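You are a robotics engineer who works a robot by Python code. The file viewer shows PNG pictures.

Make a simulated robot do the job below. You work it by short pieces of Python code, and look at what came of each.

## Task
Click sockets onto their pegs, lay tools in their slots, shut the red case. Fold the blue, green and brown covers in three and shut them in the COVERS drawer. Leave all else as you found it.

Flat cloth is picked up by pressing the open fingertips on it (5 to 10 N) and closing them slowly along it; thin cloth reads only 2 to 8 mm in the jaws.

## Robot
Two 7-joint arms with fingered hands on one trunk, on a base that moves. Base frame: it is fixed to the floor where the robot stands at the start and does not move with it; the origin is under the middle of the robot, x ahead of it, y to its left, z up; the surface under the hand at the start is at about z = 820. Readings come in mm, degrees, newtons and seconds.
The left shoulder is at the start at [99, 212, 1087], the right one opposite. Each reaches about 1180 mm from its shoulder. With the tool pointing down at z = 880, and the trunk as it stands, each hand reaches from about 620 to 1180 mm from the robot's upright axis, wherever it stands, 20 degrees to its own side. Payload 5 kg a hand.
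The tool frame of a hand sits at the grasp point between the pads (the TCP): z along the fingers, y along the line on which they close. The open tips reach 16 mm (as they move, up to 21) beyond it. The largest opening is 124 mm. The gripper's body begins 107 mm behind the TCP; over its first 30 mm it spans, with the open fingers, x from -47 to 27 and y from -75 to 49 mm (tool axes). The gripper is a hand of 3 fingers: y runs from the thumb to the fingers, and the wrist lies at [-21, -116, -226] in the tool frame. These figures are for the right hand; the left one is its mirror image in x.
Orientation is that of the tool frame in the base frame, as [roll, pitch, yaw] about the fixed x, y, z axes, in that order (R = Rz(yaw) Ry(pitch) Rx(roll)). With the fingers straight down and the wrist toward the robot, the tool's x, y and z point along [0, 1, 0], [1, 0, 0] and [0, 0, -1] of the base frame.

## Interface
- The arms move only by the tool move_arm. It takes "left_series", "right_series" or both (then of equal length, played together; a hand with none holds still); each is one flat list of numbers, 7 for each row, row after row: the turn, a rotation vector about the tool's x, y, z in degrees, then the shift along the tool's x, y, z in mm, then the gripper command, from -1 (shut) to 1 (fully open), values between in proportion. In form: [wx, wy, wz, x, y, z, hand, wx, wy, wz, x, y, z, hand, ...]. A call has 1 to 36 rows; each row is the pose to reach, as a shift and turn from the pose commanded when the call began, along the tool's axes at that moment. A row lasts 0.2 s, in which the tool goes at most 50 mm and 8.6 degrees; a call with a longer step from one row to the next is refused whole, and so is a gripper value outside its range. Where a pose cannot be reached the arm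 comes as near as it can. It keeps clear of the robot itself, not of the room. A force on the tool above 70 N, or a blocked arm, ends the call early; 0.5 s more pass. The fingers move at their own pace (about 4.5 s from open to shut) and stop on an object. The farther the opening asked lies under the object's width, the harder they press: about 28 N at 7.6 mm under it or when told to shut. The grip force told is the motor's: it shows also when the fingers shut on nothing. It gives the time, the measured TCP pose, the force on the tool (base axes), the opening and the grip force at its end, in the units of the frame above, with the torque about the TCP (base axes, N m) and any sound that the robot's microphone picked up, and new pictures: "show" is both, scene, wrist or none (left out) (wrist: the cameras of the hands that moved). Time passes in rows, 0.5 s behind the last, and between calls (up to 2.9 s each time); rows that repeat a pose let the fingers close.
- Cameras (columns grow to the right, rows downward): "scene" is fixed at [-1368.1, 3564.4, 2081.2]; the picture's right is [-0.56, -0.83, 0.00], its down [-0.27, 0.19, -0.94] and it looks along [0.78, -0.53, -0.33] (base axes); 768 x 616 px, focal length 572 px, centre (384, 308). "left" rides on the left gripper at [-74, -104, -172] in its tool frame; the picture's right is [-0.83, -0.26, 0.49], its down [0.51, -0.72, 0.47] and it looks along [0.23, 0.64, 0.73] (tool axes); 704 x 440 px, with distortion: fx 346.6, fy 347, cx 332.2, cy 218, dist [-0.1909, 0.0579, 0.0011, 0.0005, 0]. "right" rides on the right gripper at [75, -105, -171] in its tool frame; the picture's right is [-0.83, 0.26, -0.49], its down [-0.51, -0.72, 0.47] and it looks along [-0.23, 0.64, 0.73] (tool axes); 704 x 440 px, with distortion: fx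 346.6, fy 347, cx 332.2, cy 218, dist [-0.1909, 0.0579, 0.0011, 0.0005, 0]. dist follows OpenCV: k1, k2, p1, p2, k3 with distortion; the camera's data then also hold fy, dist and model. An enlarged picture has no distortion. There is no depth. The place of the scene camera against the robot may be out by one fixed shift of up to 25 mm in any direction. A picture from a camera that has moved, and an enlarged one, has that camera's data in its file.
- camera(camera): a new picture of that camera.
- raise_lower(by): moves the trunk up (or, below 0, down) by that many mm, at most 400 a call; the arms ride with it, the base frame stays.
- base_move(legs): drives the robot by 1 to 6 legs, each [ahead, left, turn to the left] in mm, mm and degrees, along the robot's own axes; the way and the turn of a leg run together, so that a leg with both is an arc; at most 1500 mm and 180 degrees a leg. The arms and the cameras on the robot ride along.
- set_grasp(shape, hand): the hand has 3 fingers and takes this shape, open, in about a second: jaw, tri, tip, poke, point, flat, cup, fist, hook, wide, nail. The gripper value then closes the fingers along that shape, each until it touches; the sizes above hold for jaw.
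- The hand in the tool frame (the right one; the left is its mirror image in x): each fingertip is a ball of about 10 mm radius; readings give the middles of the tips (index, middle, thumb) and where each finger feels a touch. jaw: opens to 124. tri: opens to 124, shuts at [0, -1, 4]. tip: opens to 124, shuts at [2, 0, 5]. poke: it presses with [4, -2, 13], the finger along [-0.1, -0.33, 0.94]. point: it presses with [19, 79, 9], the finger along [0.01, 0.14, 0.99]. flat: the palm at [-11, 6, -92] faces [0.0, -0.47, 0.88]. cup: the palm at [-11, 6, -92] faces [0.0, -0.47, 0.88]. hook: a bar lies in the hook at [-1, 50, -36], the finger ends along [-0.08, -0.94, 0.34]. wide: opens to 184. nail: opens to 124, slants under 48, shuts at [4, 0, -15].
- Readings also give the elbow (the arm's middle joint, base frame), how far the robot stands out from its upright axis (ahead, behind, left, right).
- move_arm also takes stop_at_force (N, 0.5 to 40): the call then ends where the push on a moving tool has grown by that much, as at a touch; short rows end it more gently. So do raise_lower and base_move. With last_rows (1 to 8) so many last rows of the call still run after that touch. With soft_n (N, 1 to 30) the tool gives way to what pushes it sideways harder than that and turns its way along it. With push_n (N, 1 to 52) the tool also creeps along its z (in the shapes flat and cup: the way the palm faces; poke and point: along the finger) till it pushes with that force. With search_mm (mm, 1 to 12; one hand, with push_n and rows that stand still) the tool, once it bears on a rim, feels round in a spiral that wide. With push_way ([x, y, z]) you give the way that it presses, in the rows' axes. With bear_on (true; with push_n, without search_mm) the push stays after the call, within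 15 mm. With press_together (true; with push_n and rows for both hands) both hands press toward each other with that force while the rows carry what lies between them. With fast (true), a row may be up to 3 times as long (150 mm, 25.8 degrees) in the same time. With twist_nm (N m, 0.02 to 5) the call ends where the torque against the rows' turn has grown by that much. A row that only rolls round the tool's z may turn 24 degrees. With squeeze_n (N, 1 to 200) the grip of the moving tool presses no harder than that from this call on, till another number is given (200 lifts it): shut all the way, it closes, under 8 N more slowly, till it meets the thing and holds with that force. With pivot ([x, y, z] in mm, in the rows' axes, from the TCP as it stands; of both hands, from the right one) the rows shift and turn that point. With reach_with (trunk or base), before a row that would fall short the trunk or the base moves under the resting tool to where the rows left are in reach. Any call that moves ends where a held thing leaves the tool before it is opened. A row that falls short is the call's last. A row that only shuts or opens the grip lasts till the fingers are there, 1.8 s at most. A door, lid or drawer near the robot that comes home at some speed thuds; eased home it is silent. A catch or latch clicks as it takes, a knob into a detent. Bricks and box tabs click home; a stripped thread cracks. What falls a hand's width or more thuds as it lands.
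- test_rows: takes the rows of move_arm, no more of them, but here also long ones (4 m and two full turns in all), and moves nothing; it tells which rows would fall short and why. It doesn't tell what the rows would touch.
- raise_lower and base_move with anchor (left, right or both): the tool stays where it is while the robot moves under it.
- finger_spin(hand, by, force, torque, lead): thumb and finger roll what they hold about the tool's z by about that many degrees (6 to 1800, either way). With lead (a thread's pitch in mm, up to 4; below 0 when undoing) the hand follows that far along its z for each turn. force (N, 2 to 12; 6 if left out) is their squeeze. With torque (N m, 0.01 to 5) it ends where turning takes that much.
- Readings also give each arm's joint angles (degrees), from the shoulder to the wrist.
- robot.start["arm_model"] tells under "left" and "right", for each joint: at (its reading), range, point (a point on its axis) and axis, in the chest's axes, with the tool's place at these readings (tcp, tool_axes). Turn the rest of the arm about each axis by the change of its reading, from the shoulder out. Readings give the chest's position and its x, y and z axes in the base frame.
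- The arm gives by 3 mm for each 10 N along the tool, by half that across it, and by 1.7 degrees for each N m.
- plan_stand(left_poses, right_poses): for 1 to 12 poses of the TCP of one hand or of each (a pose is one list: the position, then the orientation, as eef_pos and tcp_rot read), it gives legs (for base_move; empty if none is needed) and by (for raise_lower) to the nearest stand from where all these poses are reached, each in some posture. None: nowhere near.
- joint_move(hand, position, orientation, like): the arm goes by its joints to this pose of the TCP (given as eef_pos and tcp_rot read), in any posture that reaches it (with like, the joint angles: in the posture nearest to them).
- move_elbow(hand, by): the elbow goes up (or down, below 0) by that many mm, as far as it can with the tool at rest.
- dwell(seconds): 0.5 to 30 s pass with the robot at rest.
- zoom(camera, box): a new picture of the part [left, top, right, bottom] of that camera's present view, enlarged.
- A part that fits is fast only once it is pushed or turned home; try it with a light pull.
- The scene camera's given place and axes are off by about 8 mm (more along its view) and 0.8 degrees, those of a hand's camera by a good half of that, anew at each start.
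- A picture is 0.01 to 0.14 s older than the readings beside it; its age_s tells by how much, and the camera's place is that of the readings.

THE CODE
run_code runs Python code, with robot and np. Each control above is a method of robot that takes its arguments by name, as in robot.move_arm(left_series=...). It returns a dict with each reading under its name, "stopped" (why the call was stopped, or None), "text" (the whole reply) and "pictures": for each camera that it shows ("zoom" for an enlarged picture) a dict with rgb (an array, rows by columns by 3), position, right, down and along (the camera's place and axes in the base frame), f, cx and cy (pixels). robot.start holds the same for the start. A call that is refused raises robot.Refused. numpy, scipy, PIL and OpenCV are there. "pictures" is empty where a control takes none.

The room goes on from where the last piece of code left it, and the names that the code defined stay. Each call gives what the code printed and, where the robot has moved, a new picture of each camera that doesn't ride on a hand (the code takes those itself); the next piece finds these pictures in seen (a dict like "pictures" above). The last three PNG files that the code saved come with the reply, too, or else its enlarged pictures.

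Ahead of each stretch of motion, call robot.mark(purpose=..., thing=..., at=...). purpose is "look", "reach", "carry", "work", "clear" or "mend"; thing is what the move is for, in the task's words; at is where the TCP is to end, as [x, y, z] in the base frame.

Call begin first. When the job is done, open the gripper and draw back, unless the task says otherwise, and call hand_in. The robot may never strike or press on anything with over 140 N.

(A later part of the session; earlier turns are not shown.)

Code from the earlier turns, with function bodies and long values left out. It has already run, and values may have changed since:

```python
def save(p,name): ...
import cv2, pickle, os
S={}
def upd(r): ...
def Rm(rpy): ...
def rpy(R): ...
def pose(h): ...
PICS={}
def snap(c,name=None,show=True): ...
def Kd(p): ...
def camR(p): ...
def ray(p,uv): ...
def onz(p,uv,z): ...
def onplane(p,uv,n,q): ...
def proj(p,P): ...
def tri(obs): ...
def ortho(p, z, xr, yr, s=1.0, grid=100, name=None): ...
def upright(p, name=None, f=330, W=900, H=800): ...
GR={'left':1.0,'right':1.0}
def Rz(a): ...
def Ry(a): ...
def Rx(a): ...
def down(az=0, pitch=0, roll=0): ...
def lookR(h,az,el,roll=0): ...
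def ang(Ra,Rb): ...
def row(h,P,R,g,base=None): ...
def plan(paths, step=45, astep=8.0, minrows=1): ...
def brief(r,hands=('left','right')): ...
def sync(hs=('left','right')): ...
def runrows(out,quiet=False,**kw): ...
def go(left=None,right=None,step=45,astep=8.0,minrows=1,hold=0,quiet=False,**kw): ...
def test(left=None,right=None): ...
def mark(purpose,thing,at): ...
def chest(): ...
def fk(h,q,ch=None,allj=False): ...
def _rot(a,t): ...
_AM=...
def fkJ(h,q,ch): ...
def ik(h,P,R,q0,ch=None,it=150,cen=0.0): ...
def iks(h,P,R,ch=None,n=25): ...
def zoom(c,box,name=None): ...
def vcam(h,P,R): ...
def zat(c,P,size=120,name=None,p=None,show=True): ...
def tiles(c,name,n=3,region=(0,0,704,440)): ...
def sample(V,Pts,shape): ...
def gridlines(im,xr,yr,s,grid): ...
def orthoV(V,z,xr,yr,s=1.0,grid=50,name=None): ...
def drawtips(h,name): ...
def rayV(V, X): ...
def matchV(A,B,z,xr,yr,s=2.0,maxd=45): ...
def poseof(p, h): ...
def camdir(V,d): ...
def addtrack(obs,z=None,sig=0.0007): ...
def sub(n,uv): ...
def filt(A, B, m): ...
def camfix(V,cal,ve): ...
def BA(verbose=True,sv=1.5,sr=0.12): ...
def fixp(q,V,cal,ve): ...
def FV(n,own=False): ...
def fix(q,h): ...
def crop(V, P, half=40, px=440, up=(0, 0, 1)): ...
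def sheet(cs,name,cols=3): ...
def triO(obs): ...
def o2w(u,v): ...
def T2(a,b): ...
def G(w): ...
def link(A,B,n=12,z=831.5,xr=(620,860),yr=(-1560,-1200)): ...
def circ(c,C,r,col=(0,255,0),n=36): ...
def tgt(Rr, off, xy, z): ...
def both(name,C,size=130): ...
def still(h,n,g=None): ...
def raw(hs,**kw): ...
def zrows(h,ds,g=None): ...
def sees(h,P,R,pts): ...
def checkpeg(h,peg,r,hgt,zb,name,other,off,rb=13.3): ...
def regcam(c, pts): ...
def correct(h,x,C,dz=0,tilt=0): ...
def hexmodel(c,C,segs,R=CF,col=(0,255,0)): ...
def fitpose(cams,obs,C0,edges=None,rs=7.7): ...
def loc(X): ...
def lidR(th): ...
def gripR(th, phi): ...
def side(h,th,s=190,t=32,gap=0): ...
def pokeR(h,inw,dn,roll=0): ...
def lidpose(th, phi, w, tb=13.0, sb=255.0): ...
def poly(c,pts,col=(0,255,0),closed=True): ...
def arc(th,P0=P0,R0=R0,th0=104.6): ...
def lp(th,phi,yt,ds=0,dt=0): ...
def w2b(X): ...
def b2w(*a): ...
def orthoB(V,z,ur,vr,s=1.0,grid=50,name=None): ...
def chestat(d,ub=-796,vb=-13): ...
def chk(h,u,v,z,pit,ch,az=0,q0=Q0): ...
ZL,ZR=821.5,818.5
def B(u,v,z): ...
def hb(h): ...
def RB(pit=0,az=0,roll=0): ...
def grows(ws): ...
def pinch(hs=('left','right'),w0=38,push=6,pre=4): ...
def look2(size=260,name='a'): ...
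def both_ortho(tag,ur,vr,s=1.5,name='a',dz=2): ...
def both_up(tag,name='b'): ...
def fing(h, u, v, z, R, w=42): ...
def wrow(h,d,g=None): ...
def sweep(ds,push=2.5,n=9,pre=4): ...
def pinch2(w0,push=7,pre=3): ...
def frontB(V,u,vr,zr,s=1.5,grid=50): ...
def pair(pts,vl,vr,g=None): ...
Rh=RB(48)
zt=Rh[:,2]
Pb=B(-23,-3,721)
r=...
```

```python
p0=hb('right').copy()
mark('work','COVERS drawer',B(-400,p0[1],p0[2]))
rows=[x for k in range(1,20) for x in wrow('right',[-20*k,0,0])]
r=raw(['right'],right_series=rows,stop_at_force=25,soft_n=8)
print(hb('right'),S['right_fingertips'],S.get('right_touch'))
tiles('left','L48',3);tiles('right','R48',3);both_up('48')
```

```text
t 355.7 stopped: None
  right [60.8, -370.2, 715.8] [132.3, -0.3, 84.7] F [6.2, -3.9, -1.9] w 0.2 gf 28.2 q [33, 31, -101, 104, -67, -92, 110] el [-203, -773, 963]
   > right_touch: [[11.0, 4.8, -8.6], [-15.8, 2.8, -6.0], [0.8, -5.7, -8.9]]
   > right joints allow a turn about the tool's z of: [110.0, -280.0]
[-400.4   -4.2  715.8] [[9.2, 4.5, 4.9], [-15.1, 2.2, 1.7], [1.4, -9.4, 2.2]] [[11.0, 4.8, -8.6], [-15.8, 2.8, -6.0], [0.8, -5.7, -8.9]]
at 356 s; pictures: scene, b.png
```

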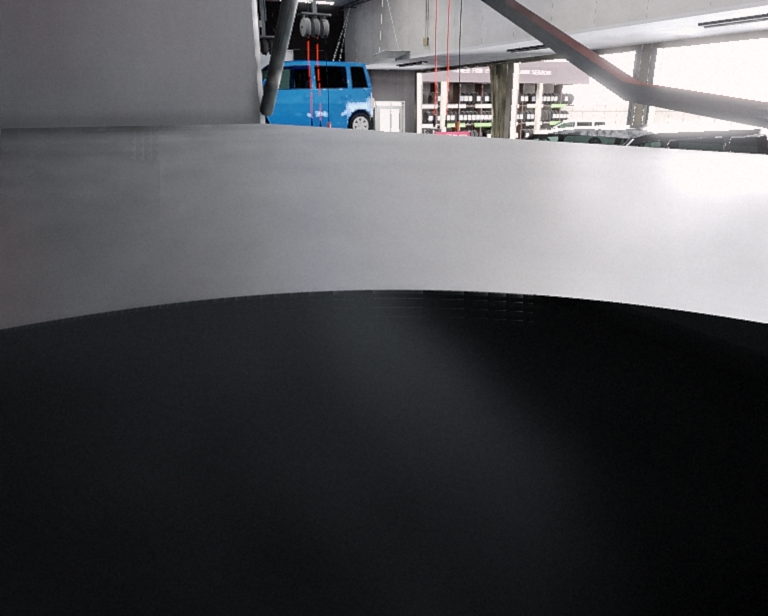

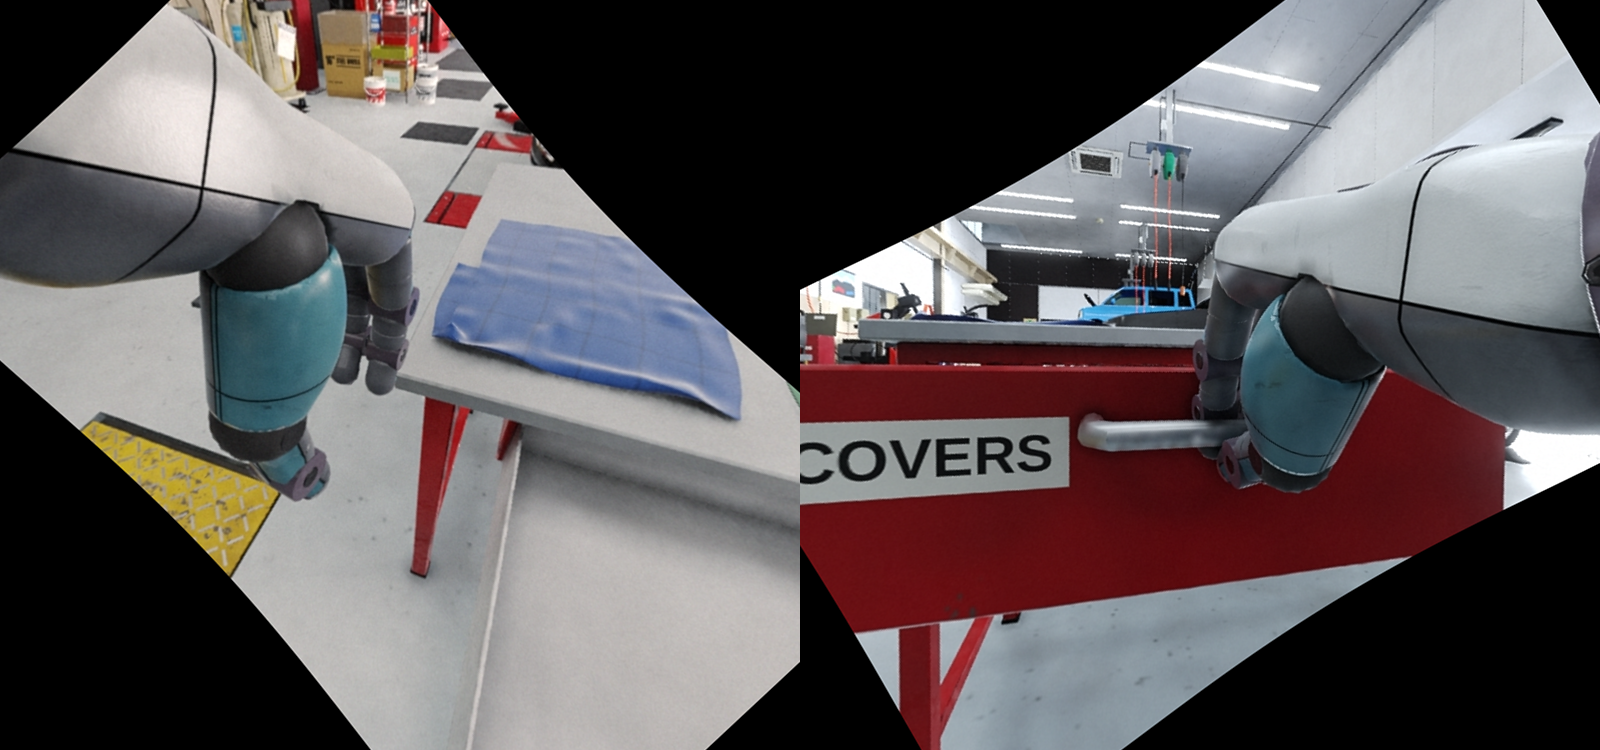

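```python
V=FV('L48',True)
c=crop(V,B(0,200,700),200,900);save(c,'a.png');PICS['dr1']=c
sheet([orthoB(V,z,(-400,200),(-50,350),1.2) for z in (640,760)],'b',2)
print(w2b(V['p']['position']))
```

```text
[-257.6  277.3 1127.5]
at 356 s; pictures: a.png, b.png
```

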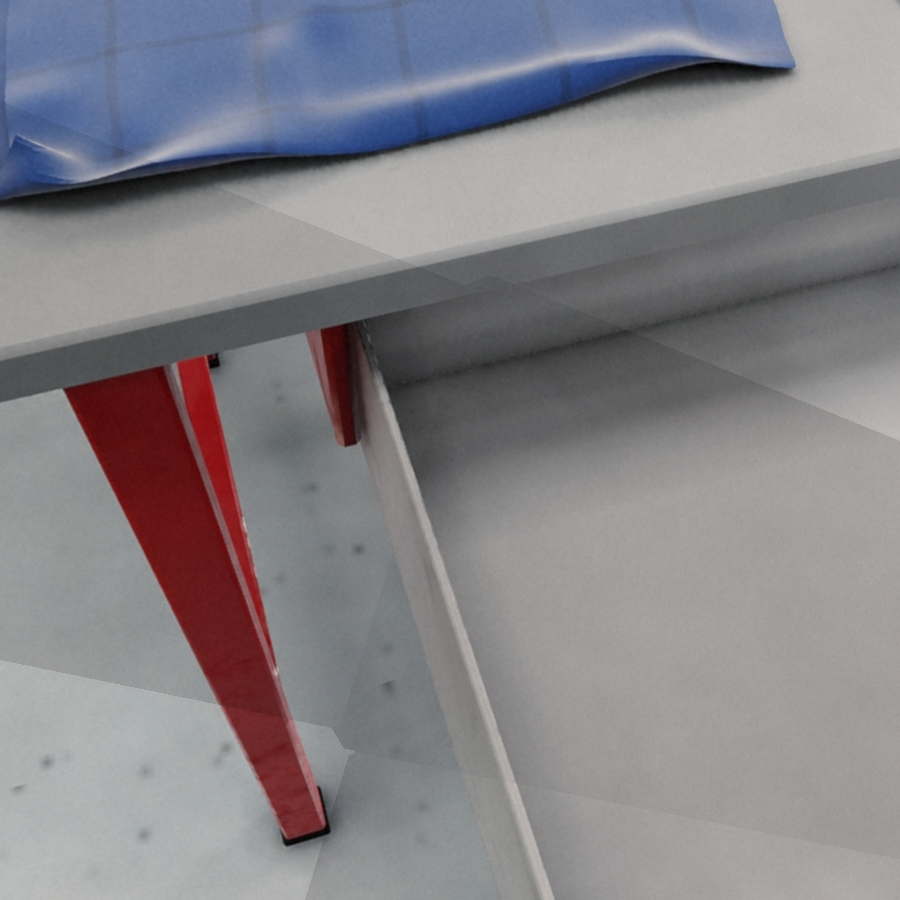

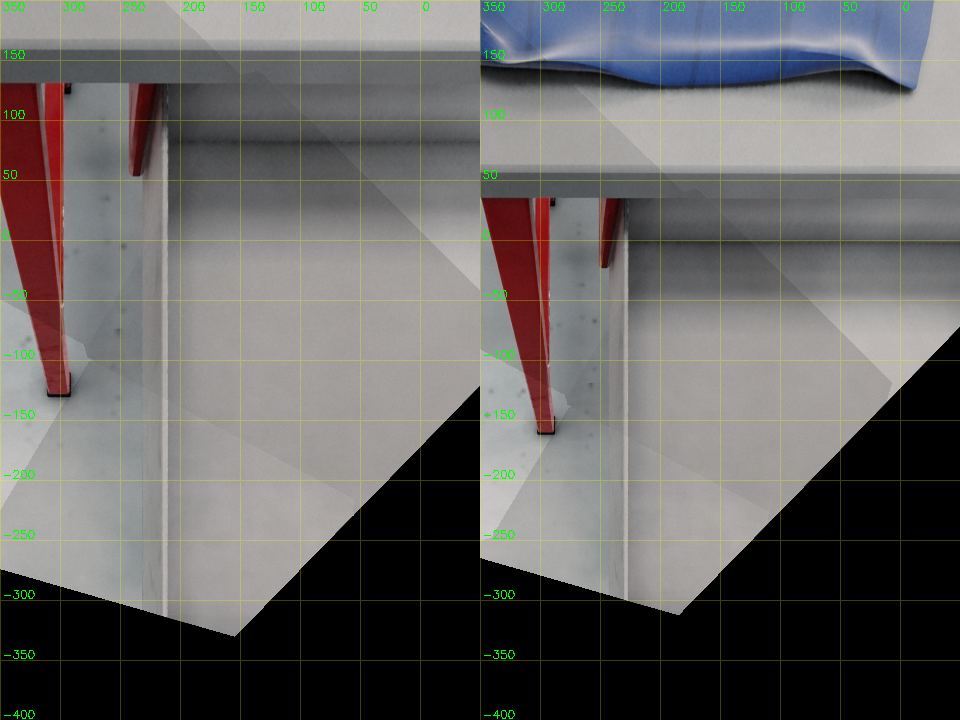

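```python
def enh(im,lo=2,hi=98):
    g=im.astype(float).sum(2);m=g>30
    a,b=np.percentile(g[m],[lo,hi]);return np.repeat(np.clip((g-a)/(b-a)*255,0,255).astype(np.uint8)[...,None],3,2)
ur,vr=(40,420),(0,380)
ims=[]
for n,z in(('L44',ZL+5),('R44',ZR+5)):
    im=orthoB(FV(n,True),z,ur,vr,2.2,grid=0)
    g=im[...,2].astype(float)+im[...,1];g=g/cv2.GaussianBlur(g,(0,0),40)
    e=np.repeat(np.clip((g-1)*700+128,0,255).astype(np.uint8)[...,None],3,2)
    ims.append(gridlines(np.ascontiguousarray(e),ur,vr,2.2,50))
sheet(ims,'a',2)
for ub in (-700,-730,-760,-800):
  for d in (270,200):
    ch=chestat(d,ub,-4)
    print(ub,d,'ridge',chk('left',226,308,843,0,ch),chk('right',212,70,840,0,ch),
      'drawer',[chk('left',u,115,z,p,ch) for u,z,p in((-325,1000,10),(-325,850,0),(-240,760,-15),(-140,670,-25),(-100,680,-25),(-140,670,-35))])
```

```text
-700 270 ridge (51, 1148) (26, 1143) drawer [(-114, 1094), (4, 1060), (25, 1071), (46, 1050), (46, 1058), (43, 1066)]
-700 200 ridge (60, 1096) (31, 1086) drawer [(-184, 1095), (-49, 1011), (16, 1037), (40, 1014), (41, 1023), (38, 1033)]
-730 270 ridge (41, 1158) (21, 1165) drawer [(-81, 1111), (7, 1066), (29, 1074), (46, 1053), (47, 1061), (43, 1068)]
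-730 200 ridge (55, 1102) (28, 1100) drawer [(-148, 1117), (-20, 1024), (20, 1041), (41, 1016), (41, 1025), (39, 1035)]
-760 270 ridge (26, 1178) (-7, 1200) drawer [(-48, 1125), (10, 1073), (33, 1076), (47, 1055), (48, 1064), (44, 1070)]
-760 200 ridge (46, 1111) (24, 1119) drawer [(-112, 1140), (1, 1035), (23, 1044), (42, 1018), (42, 1026), (39, 1037)]
-800 270 ridge (-35, 1199) (-48, 1196) drawer [(-2, 1139), (14, 1079), (38, 1079), (49, 1059), (49, 1069), (44, 1074)]
-800 200 ridge (27, 1137) (-2, 1170) drawer [(-63, 1147), (5, 1046), (29, 1047), (43, 1020), (43, 1029), (40, 1039)]
at 356 s; pictures: a.png
```

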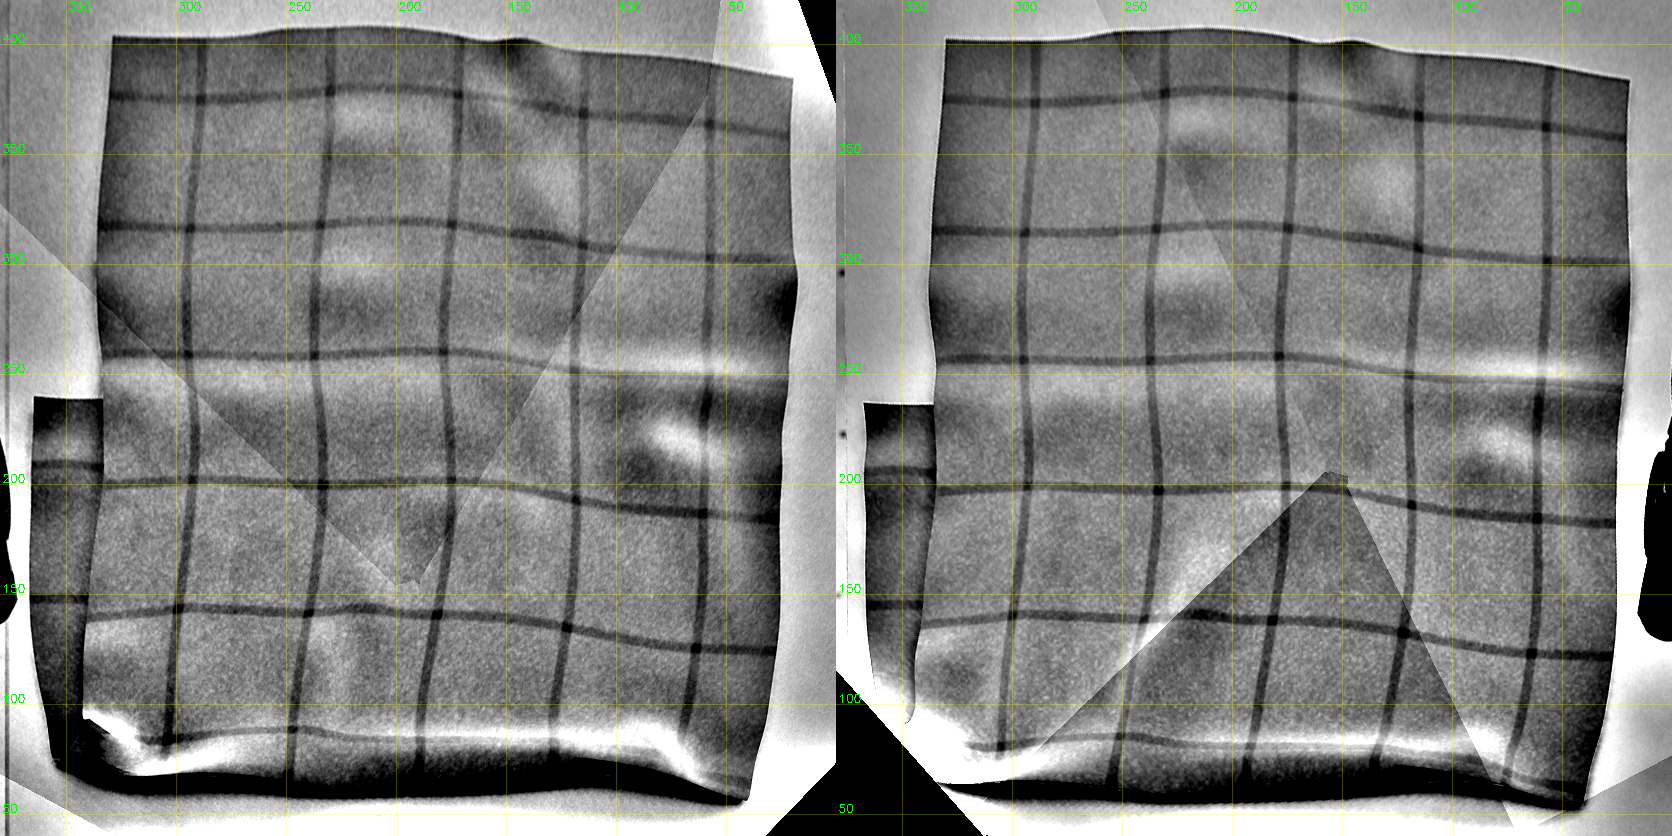

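```python
Ph,Rq=pose('right');zt=Rq[:,2];HANDLE_OPEN=hb('right').copy()
mark('clear','COVERS drawer handle',Ph-zt*60)
r=raw(['right'],right_series=grows([18,36]));GR['right']=G(36)
mark('reach','blue cover',B(219,71,880))
r=go(right=[(Ph-zt*45,Rq,G(38),25),(B(-425,10,815),RB(42),G(44),35),(B(-330,30,885),RB(28),G(52),45),(B(-100,55,915),RB(8),G(60),48),(B(150,71,890),RB(0),G(62),48)],
     left=[(B(-150,350,960),RB(0),G(48),48),(B(155,307,893),RB(0),G(62),30)])
print(hb('left'),hb('right'))
r=upd(robot.base_move(legs=[[70,0,0]]));brief(r);sync()
print(hb('left'),hb('right'),w2b(np.array(S['robot x, y, heading'][:2])))
both_ortho('49',(0,450),(-30,400),1.9,'a',dz=5);both_up('49')
```

```text
t 358.7 stopped: None
  right [59.6, -370.3, 714.6] [132.1, -0.6, 84.4] F [-5.7, 0.7, -2.1] w 38.4 gf 0.1 q [33, 31, -101, 103, -67, -92, 111] el [-204, -772, 962]
   > left_mean force: [-0.37, -0.4, -0.24]
   > right_mean force: [-1.19, 0.55, -0.81]
   > right_touch: [-, [-15.9, 53.9, -0.5], -]
   > right joints allow a turn about the tool's z of: [110.0, -280.0]
t 365.6 stopped: None
  left [642.5, -109.6, 892.9] [-179.9, 0.2, 84.6] F [-0.3, -0.3, -0.2] w 59.5 gf 0.0 q [72, 29, -60, 50, 50, -50, 20] el [108, 49, 1172]
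  right [614.2, -335.3, 893.0] [179.8, 0.5, 85.3] F [-0.6, 0.1, -0.1] w 61.0 gf 0.1 q [76, -1, -64, 39, 29, -57, 44] el [104, -544, 1172]
   > left joints allow a turn about the tool's z of: [40.0, -70.0]
   > right joints allow a turn about the tool's z of: [30.0, -40.0]
[155.5 307.6 892.9] [147.6  80.3 893. ]
t 367.3 stopped: None
  left [712.4, -115.6, 894.9] [180.0, 0.1, 84.6] F [-0.8, 0.2, 0.0] w 59.5 gf 0.1 q [72, 29, -60, 50, 50, -50, 20] el [178, 42, 1173]
  right [683.7, -341.9, 895.0] [179.7, 0.5, 85.3] F [-0.5, 0.3, -0.3] w 61.0 gf 0.0 q [76, -1, -64, 40, 29, -57, 44] el [174, -551, 1173]
[225.7 307.9 894.9] [217.4  79.9 895. ] [-726.8    0.6]
at 367 s; pictures: scene, a.png, b.png
```

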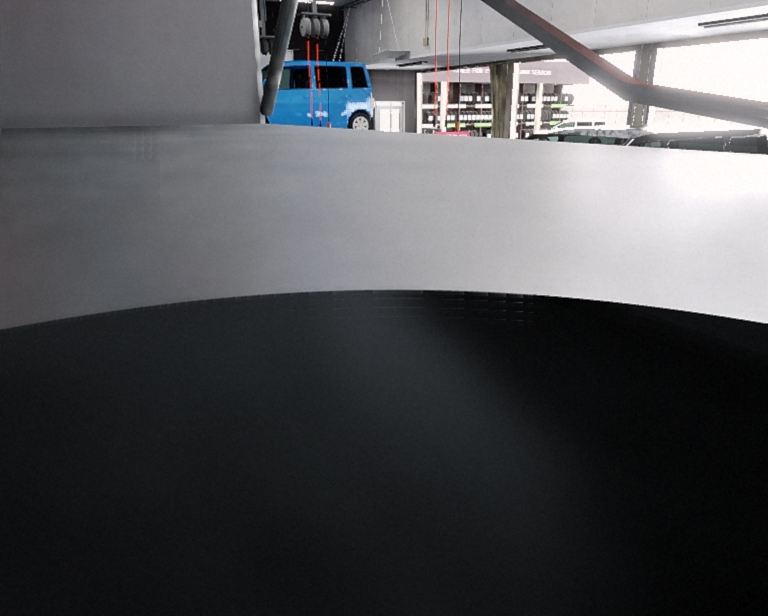

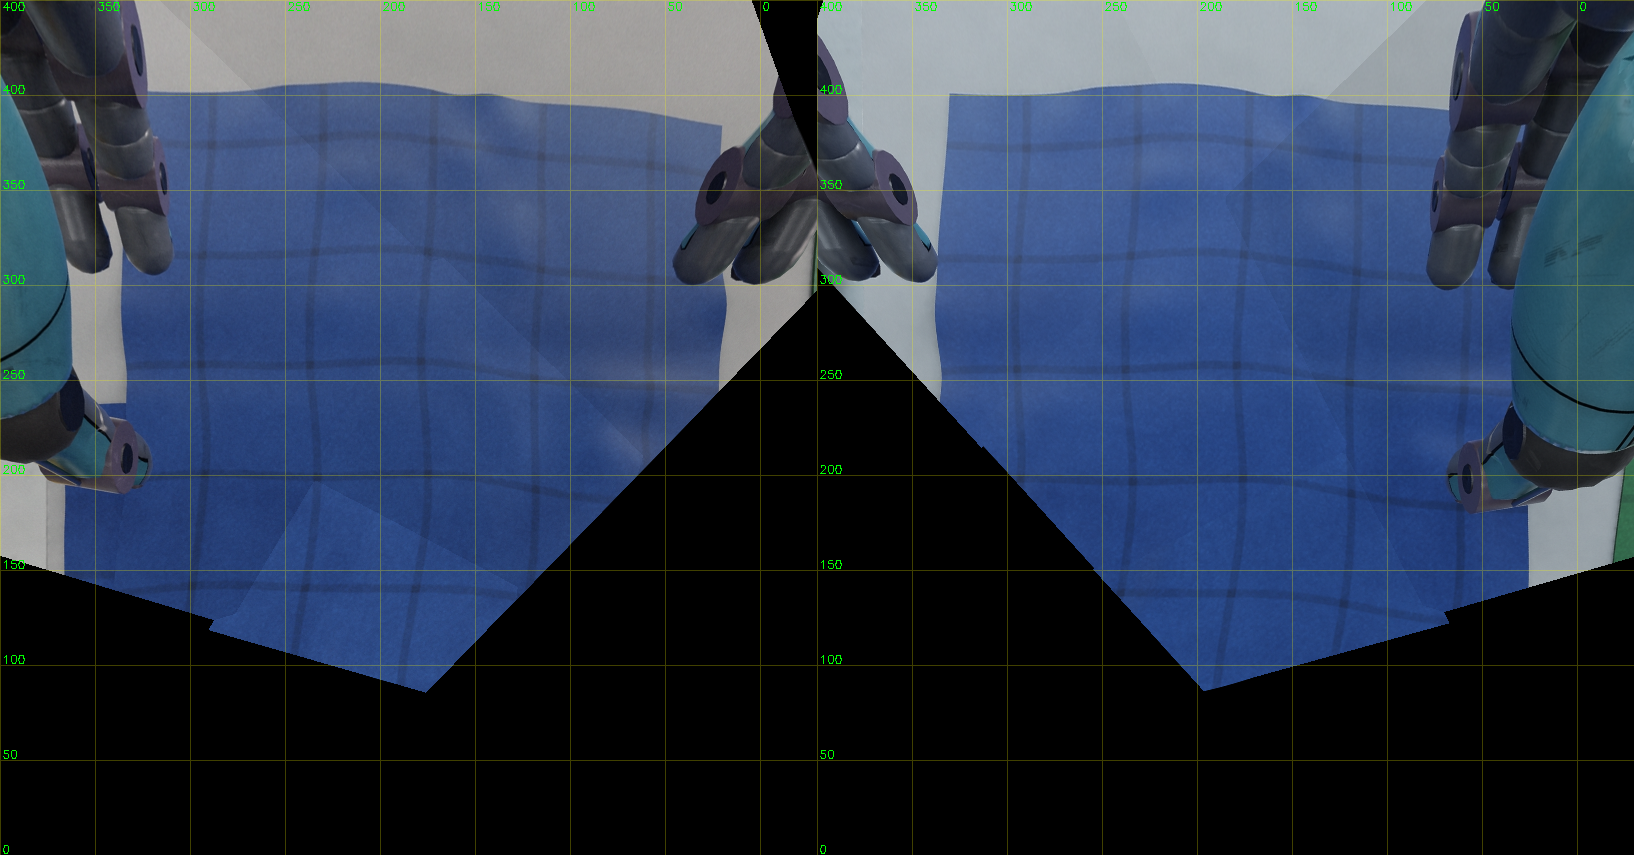

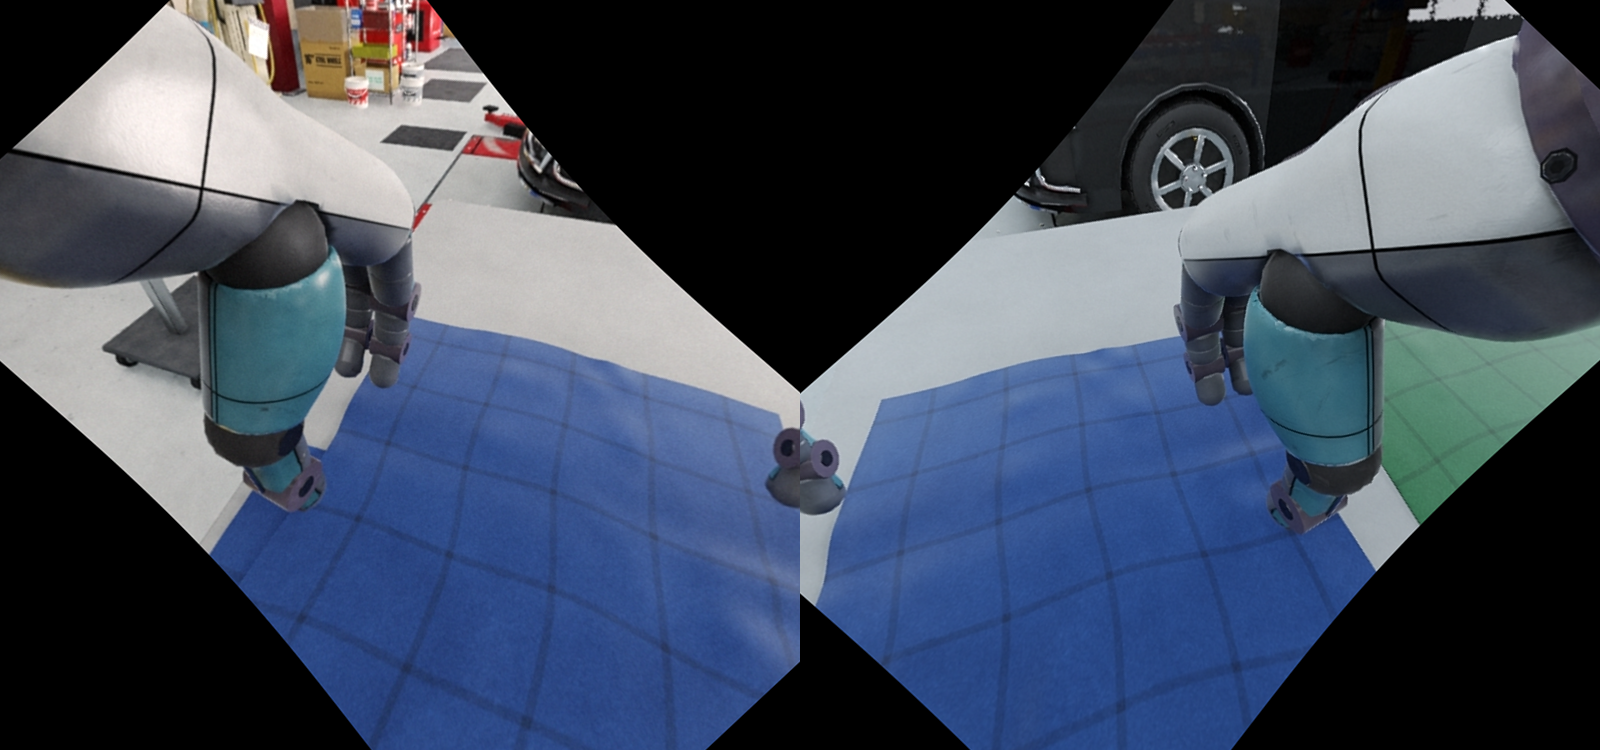

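```python
tp=dict(left=[(B(224,307,ZL+24),RB(0)),(B(224,307,ZL+12),RB(0)),(B(200,307,1050),RB(0)),(B(-40,200,1040),RB(0)),(B(-200,118,930),RB(0)),(B(-315,118,830),RB(0)),(B(-230,118,750),RB(-12)),(B(-140,118,675),RB(-25)),(B(-110,118,685),RB(-25))],
 right=[(B(219,71,ZR+24),RB(0)),(B(219,71,ZR+12),RB(0)),(B(200,71,1050),RB(0)),(B(-40,-36,1040),RB(0)),(B(-200,-118,930),RB(0)),(B(-315,-118,830),RB(0)),(B(-230,-118,750),RB(-12)),(B(-140,-118,675),RB(-25)),(B(-110,-118,685),RB(-25))])
t=test(**tp)
print(_AM['right'][5])
```

```text
every row is in reach
left fingertips at the last pose, as now bent (base frame): [[394.0, -288.0, 664.0], [398.0, -264.0, 664.0], [322.0, -273.0, 700.0]]
right fingertips at the last pose, as now bent (base frame): [[375.0, -505.0, 664.0], [374.0, -530.0, 664.0], [302.0, -507.0, 700.0]]
[[ -66.  170.]
 [ -23.  147.]
 [-147.  147.]
 [   2.  144.]
 [-164.  164.]
 [-115.  115.]
 [-172.  172.]]
at 367 s; pictures: scene
```

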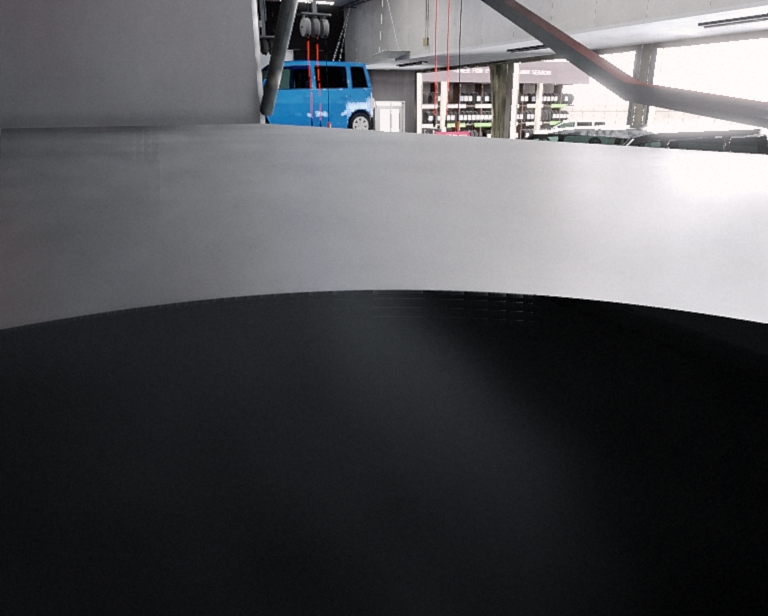

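```python
mark('reach','blue cover',B(222,71,ZR+14))
r=go(left=[(B(224,307,ZL+24),RB(0),G(62),25)],right=[(B(219,71,ZR+24),RB(0),G(62),25)],hold=1)
print(hb('left'),hb('right'))
r=pinch2({'left':62,'right':62})
print(S.get('left_touch'),S.get('right_touch'))
tiles('left','L50',3);tiles('right','R50',3);both_up('50');look2(260,'a')
```

```text
t 369.3 stopped: None
  left [710.4, -117.6, 845.0] [-179.9, 0.1, 84.7] F [-0.6, -0.3, -0.4] w 59.5 gf 0.1 q [70, 27, -60, 46, 50, -46, 19] el [177, 25, 1155]
  right [684.9, -350.8, 841.6] [179.9, 0.1, 84.9] F [-0.5, 0.1, -0.4] w 61.0 gf 0.1 q [76, -3, -72, 32, 36, -49, 45] el [174, -535, 1173]
   > left joints allow a turn about the tool's z of: [30.0, -70.0]
   > right joints allow a turn about the tool's z of: [20.0, -30.0]
[223.9 305.7 845. ] [219.4  71.2 841.6]
t 370.5 stopped: None
  left [710.4, -118.4, 837.7] [-180.0, 0.2, 84.6] F [-0.7, -0.9, 3.9] w 59.7 gf 0.0 q [70, 26, -60, 44, 50, -45, 18] el [177, 19, 1153]
  right [684.6, -351.0, 835.3] [180.0, 0.1, 84.9] F [0.3, 0.5, 5.0] w 61.2 gf 0.1 q [76, -4, -72, 29, 36, -48, 44] el [173, -527, 1173]
   > left_mean force: [-0.22, -0.41, 0.64]
   > right_mean force: [-0.09, 0.22, 1.45]
   > left joints allow a turn about the tool's z of: [30.0, -60.0]
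   > right joints allow a turn about the tool's z of: [20.0, -30.0]
t 371.9 stopped: stopped in row 1 (left hand): the held thing left the tool; the commanded pose is now the measured one
  left [710.8, -118.5, 837.8] [179.9, 0.1, 84.6] F [-1.0, -0.6, 5.2] w 57.8 gf 0.0 q [70, 26, -60, 44, 49, -45, 18] el [177, 19, 1152]
  right [685.1, -351.2, 834.6] [179.9, 0.1, 84.9] F [-0.3, 0.7, 4.9] w 28.3 gf 7.8 q [76, -4, -72, 29, 36, -48, 44] el [173, -526, 1173]
   > left joints allow a turn about the tool's z of: [30.0, -60.0]
   > right joints allow a turn about the tool's z of: [20.0, -30.0]
   > stopped in row 1 (left hand): the held thing left the tool; the commanded pose is now the measured one
left [224.3 304.9 837.8] [[-9.0, 41.6, 5.0], [15.7, 37.4, 4.7], [0.4, -39.9, 3.1]]
right [219.6  70.8 834.6] [[9.8, 20.6, 3.8], [-16.1, 23.1, 4.0], [1.1, -16.8, 2.0]]
[None, None, [-4.8, -39.8, 16.4]] [None, [-15.9, 53.9, -0.5], None]
at 372 s; pictures: scene, b.png, a.png
```

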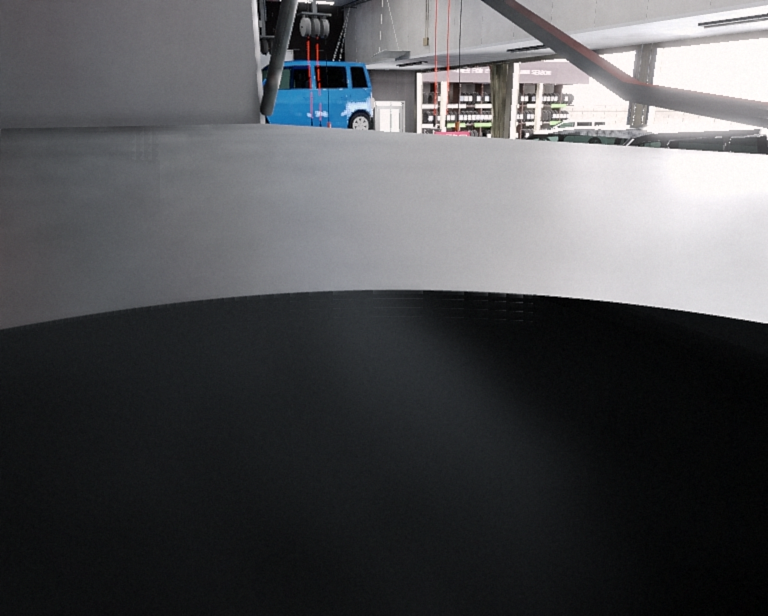

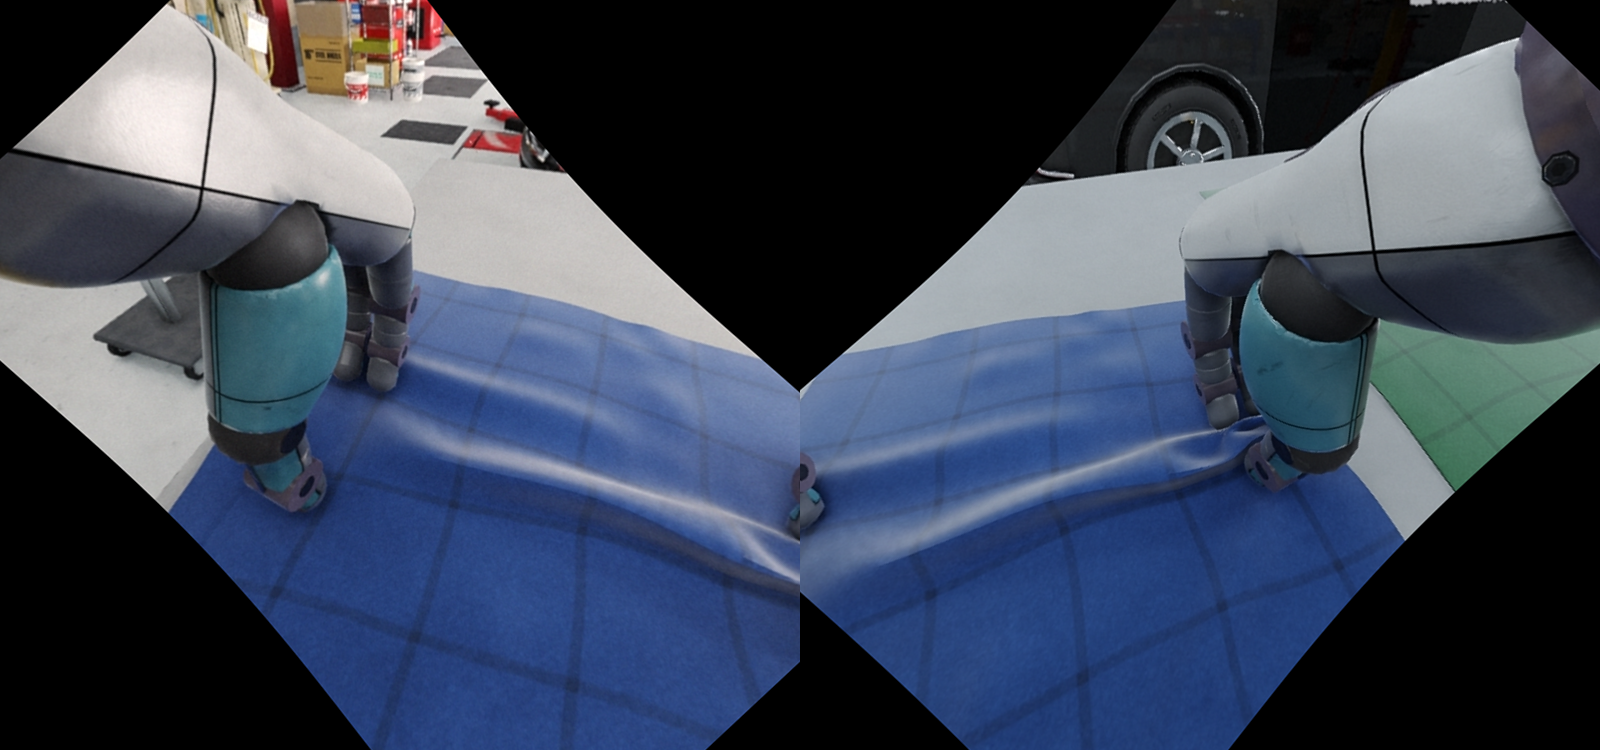

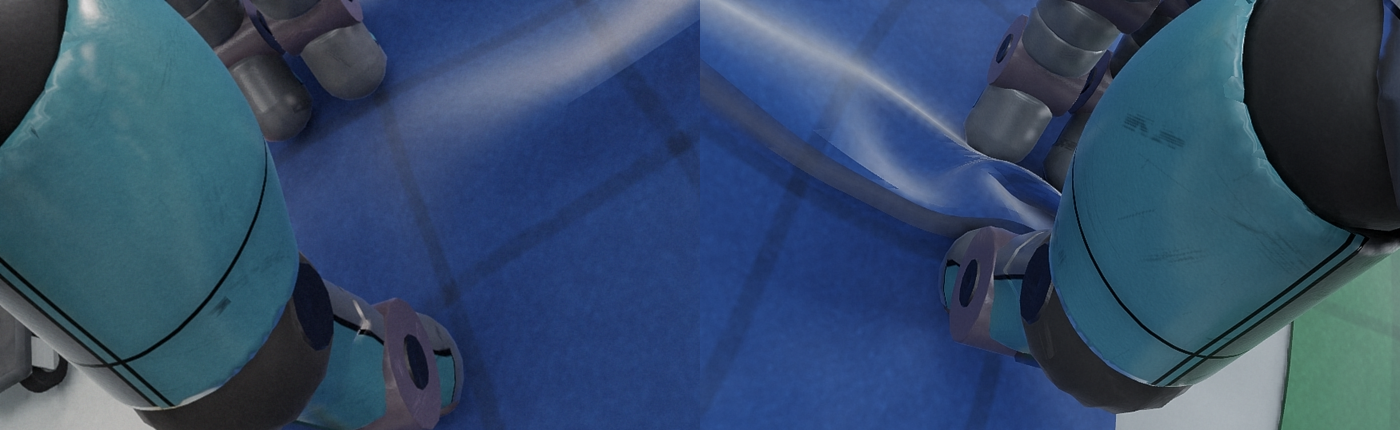

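```python
r=raw(['left','right'],left_series=grows([48,39,30,21,12,0,0]),right_series=grows([24,20,16,12,6,0,0]),push_n=7)
for h in('left','right'): print(h,hb(h),S[h+'_fingertips'])
tiles('left','L50',3);tiles('right','R50',3);both_up('50');look2(260,'a')
```

```text
t 402.9 stopped: None
  left [711.1, -118.4, 837.5] [-180.0, 0.1, 84.7] F [-0.6, -0.5, 6.7] w 54.5 gf 0.0 q [70, 26, -59, 44, 49, -45, 18] el [178, 16, 1151]
  right [685.6, -350.6, 835.4] [179.8, 0.0, 84.9] F [-1.1, 0.5, 6.7] w 1.9 gf 27.7 q [76, -4, -71, 29, 35, -48, 44] el [173, -524, 1172]
   > left_mean force: [-0.52, -0.77, 6.99]
   > right_mean force: [0.16, 0.47, 7.01]
   > left joints allow a turn about the tool's z of: [30.0, -60.0]
   > right joints allow a turn about the tool's z of: [20.0, -30.0]
left [224.6 305.  837.5] [[-9.2, 35.8, 4.5], [15.7, 37.3, 4.7], [0.0, -37.3, 2.6]]
right [220.1  71.4 835.4] [[8.4, 11.9, 4.8], [-15.8, 9.6, 3.1], [0.2, -8.9, 3.4]]
at 403 s; pictures: scene, b.png, a.png
```

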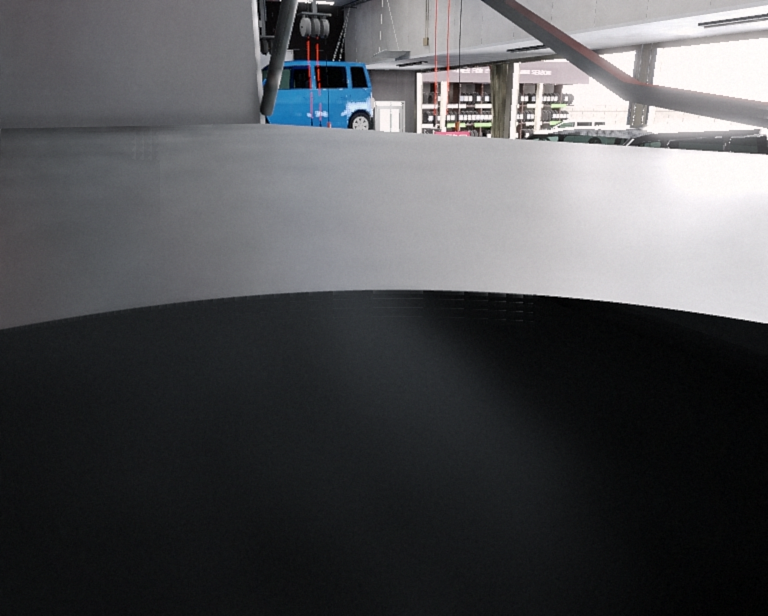

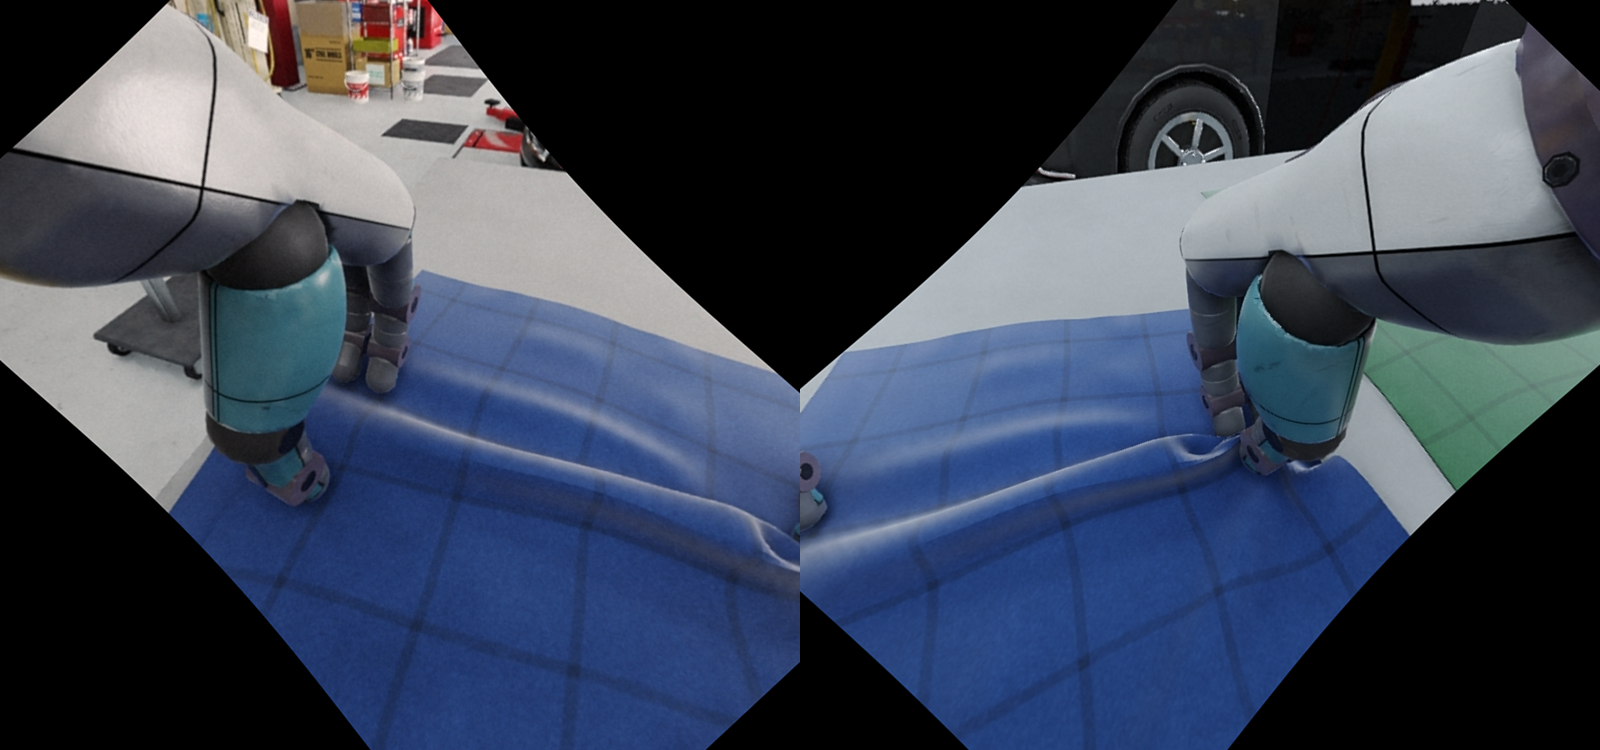

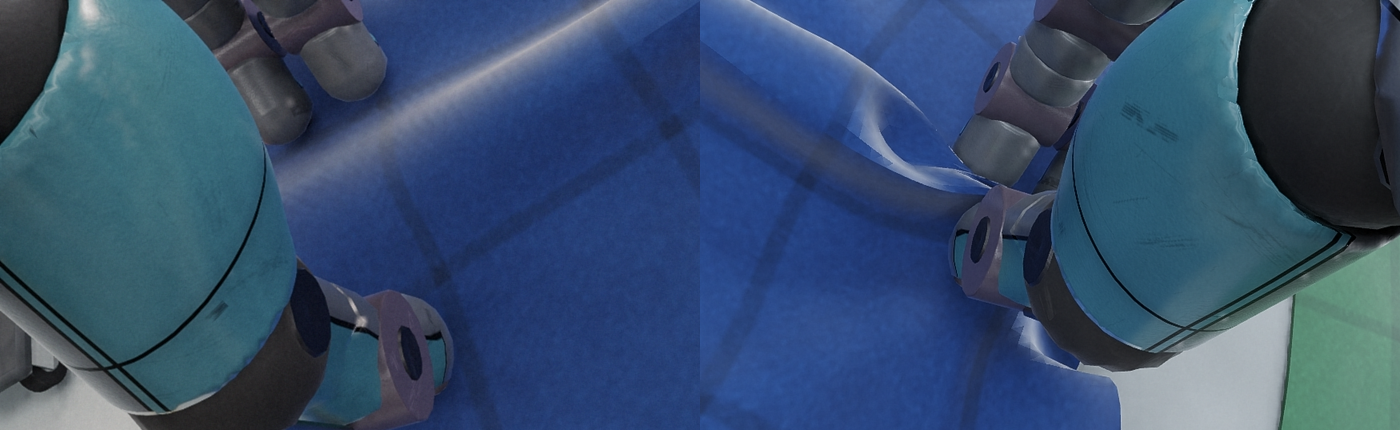

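```python
print(r['text'])
```

```text
time: 402.9
left_eef_pos: [711.1, -118.4, 837.5]
left_tcp_rot: [-180.0, 0.1, 84.7]
left_ft_force: [-0.6, -0.5, 6.7]
left_mean force: [-0.52, -0.77, 6.99]
left_moment: [0.1, -0.19, 0.05]
left_gripper_width: 54.5
left_grip_force: 0.0
left_shape: jaw
left_fingertips: [[-9.2, 35.8, 4.5], [15.7, 37.3, 4.7], [0.0, -37.3, 2.6]]
left_joint angles: [70.1, 25.9, -58.8, 43.5, 49.1, -44.9, 17.5]
left_elbow: [178.1, 16.0, 1151.1]
right_eef_pos: [685.6, -350.6, 835.4]
right_tcp_rot: [179.8, 0.0, 84.9]
right_ft_force: [-1.1, 0.5, 6.7]
right_mean force: [0.16, 0.47, 7.01]
right_moment: [0.04, 0.0, -0.01]
right_gripper_width: 1.9
right_grip_force: 27.7
right_shape: jaw
right_fingertips: [[8.4, 11.9, 4.8], [-15.8, 9.6, 3.1], [0.2, -8.9, 3.4]]
right_joint angles: [76.0, -4.0, -71.1, 28.7, 35.0, -47.6, 43.8]
right_elbow: [172.9, -524.0, 1171.8]
left joints allow a turn about the tool's z of: [30.0, -60.0]
right joints allow a turn about the tool's z of: [20.0, -30.0]
trunk travel left (down, up): [-546.0, 18.0]
robot x, y, heading: [-263.9, -336.2, -5.1]
stands out: [1030.0, 260.0, 480.0, 280.0]
chest position: [-268.6, -337.7, 1366.9]
chest axes: [[0.9777, -0.0904, -0.1896], [0.0922, 0.9957, 0.0002], [0.1888, -0.0177, 0.9819]]
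at 403 s; pictures: none, as the robot has not moved
```

```python
r=raw(['left'],left_series=grows([54,54,0,0]),push_n=4,squeeze_n=200)
print(hb('left'),S['left_fingertips'],S['left_mean force'])
look2(260,'a')
```

```text
t 406.3 stopped: None
  left [711.0, -118.7, 838.8] [-179.9, 0.2, 84.7] F [-0.5, -1.9, 3.8] w 0.0 gf 27.9 q [70, 26, -59, 44, 49, -45, 18] el [178, 17, 1151]
   > left_mean force: [-1.18, -0.85, 4.58]
   > right_mean force: [-1.22, 0.48, 6.44]
   > left joints allow a turn about the tool's z of: [30.0, -60.0]
[224.6 304.7 838.8] [[-7.6, 7.0, 6.5], [15.4, 4.7, 5.1], [1.2, -12.9, 3.9]] [-1.18, -0.85, 4.58]
at 406 s; pictures: scene, a.png
```

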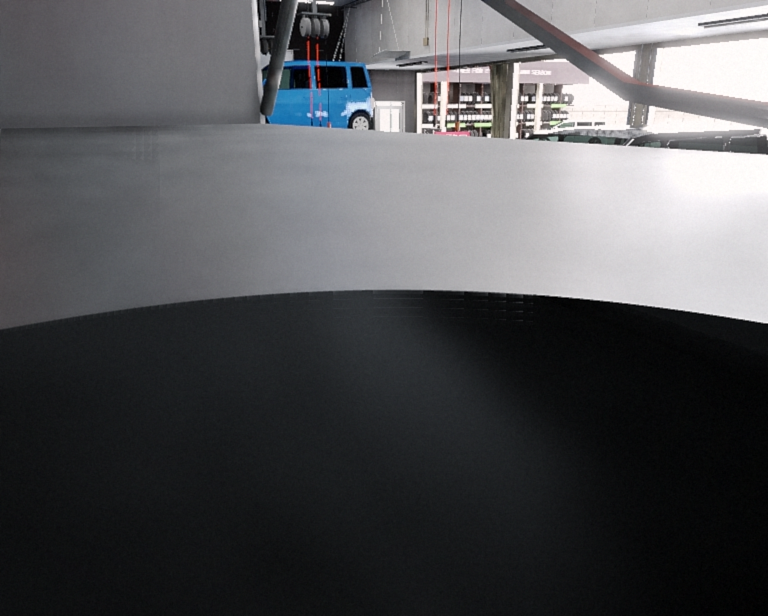

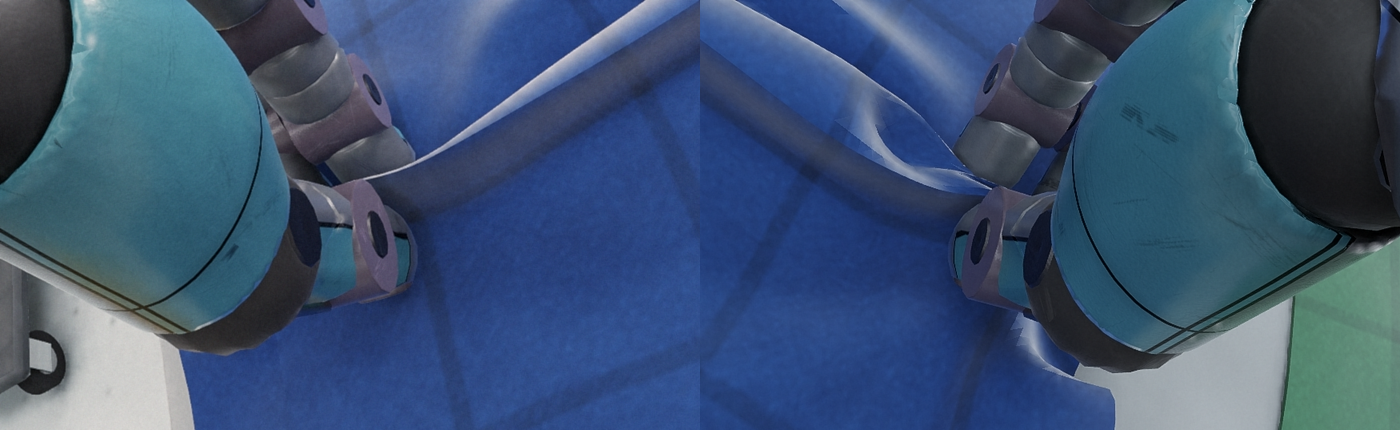

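```python
GR['left']=GR['right']=-1
mark('carry','blue cover',B(-140,-118,675))
r=go(left=[(B(224,305,860),RB(0),None,10),(B(222,305,940),RB(0),None,22)],right=[(B(220,71,857),RB(0),None,10),(B(220,71,937),RB(0),None,22)])
for h in('left','right'): print(h,hb(h),S[h+'_fingertips'])
tiles('left','L51',3);tiles('right','R51',3);both_up('51');look2(300,'a')
```

```text
t 409.0 stopped: None
  left [708.2, -117.4, 937.1] [179.9, 0.1, 84.7] F [-0.7, -1.4, -0.4] w 0.0 gf 28.2 q [73, 31, -57, 56, 48, -55, 22] el [175, 57, 1179]
  right [685.5, -351.8, 932.7] [179.9, 0.1, 84.8] F [-0.2, 0.9, -0.5] w 1.7 gf 28.2 q [81, 3, -74, 44, 39, -58, 48] el [186, -582, 1208]
   > left joints allow a turn about the tool's z of: [50.0, -80.0]
   > right joints allow a turn about the tool's z of: [40.0, -50.0]
left [221.7 305.7 937.1] [[-7.6, 7.0, 6.5], [15.4, 4.7, 5.1], [1.2, -12.9, 3.9]]
right [220.1  70.2 932.7] [[8.4, 11.9, 4.8], [-16.0, 9.1, 4.4], [0.2, -8.9, 3.4]]
at 409 s; pictures: scene, b.png, a.png
```

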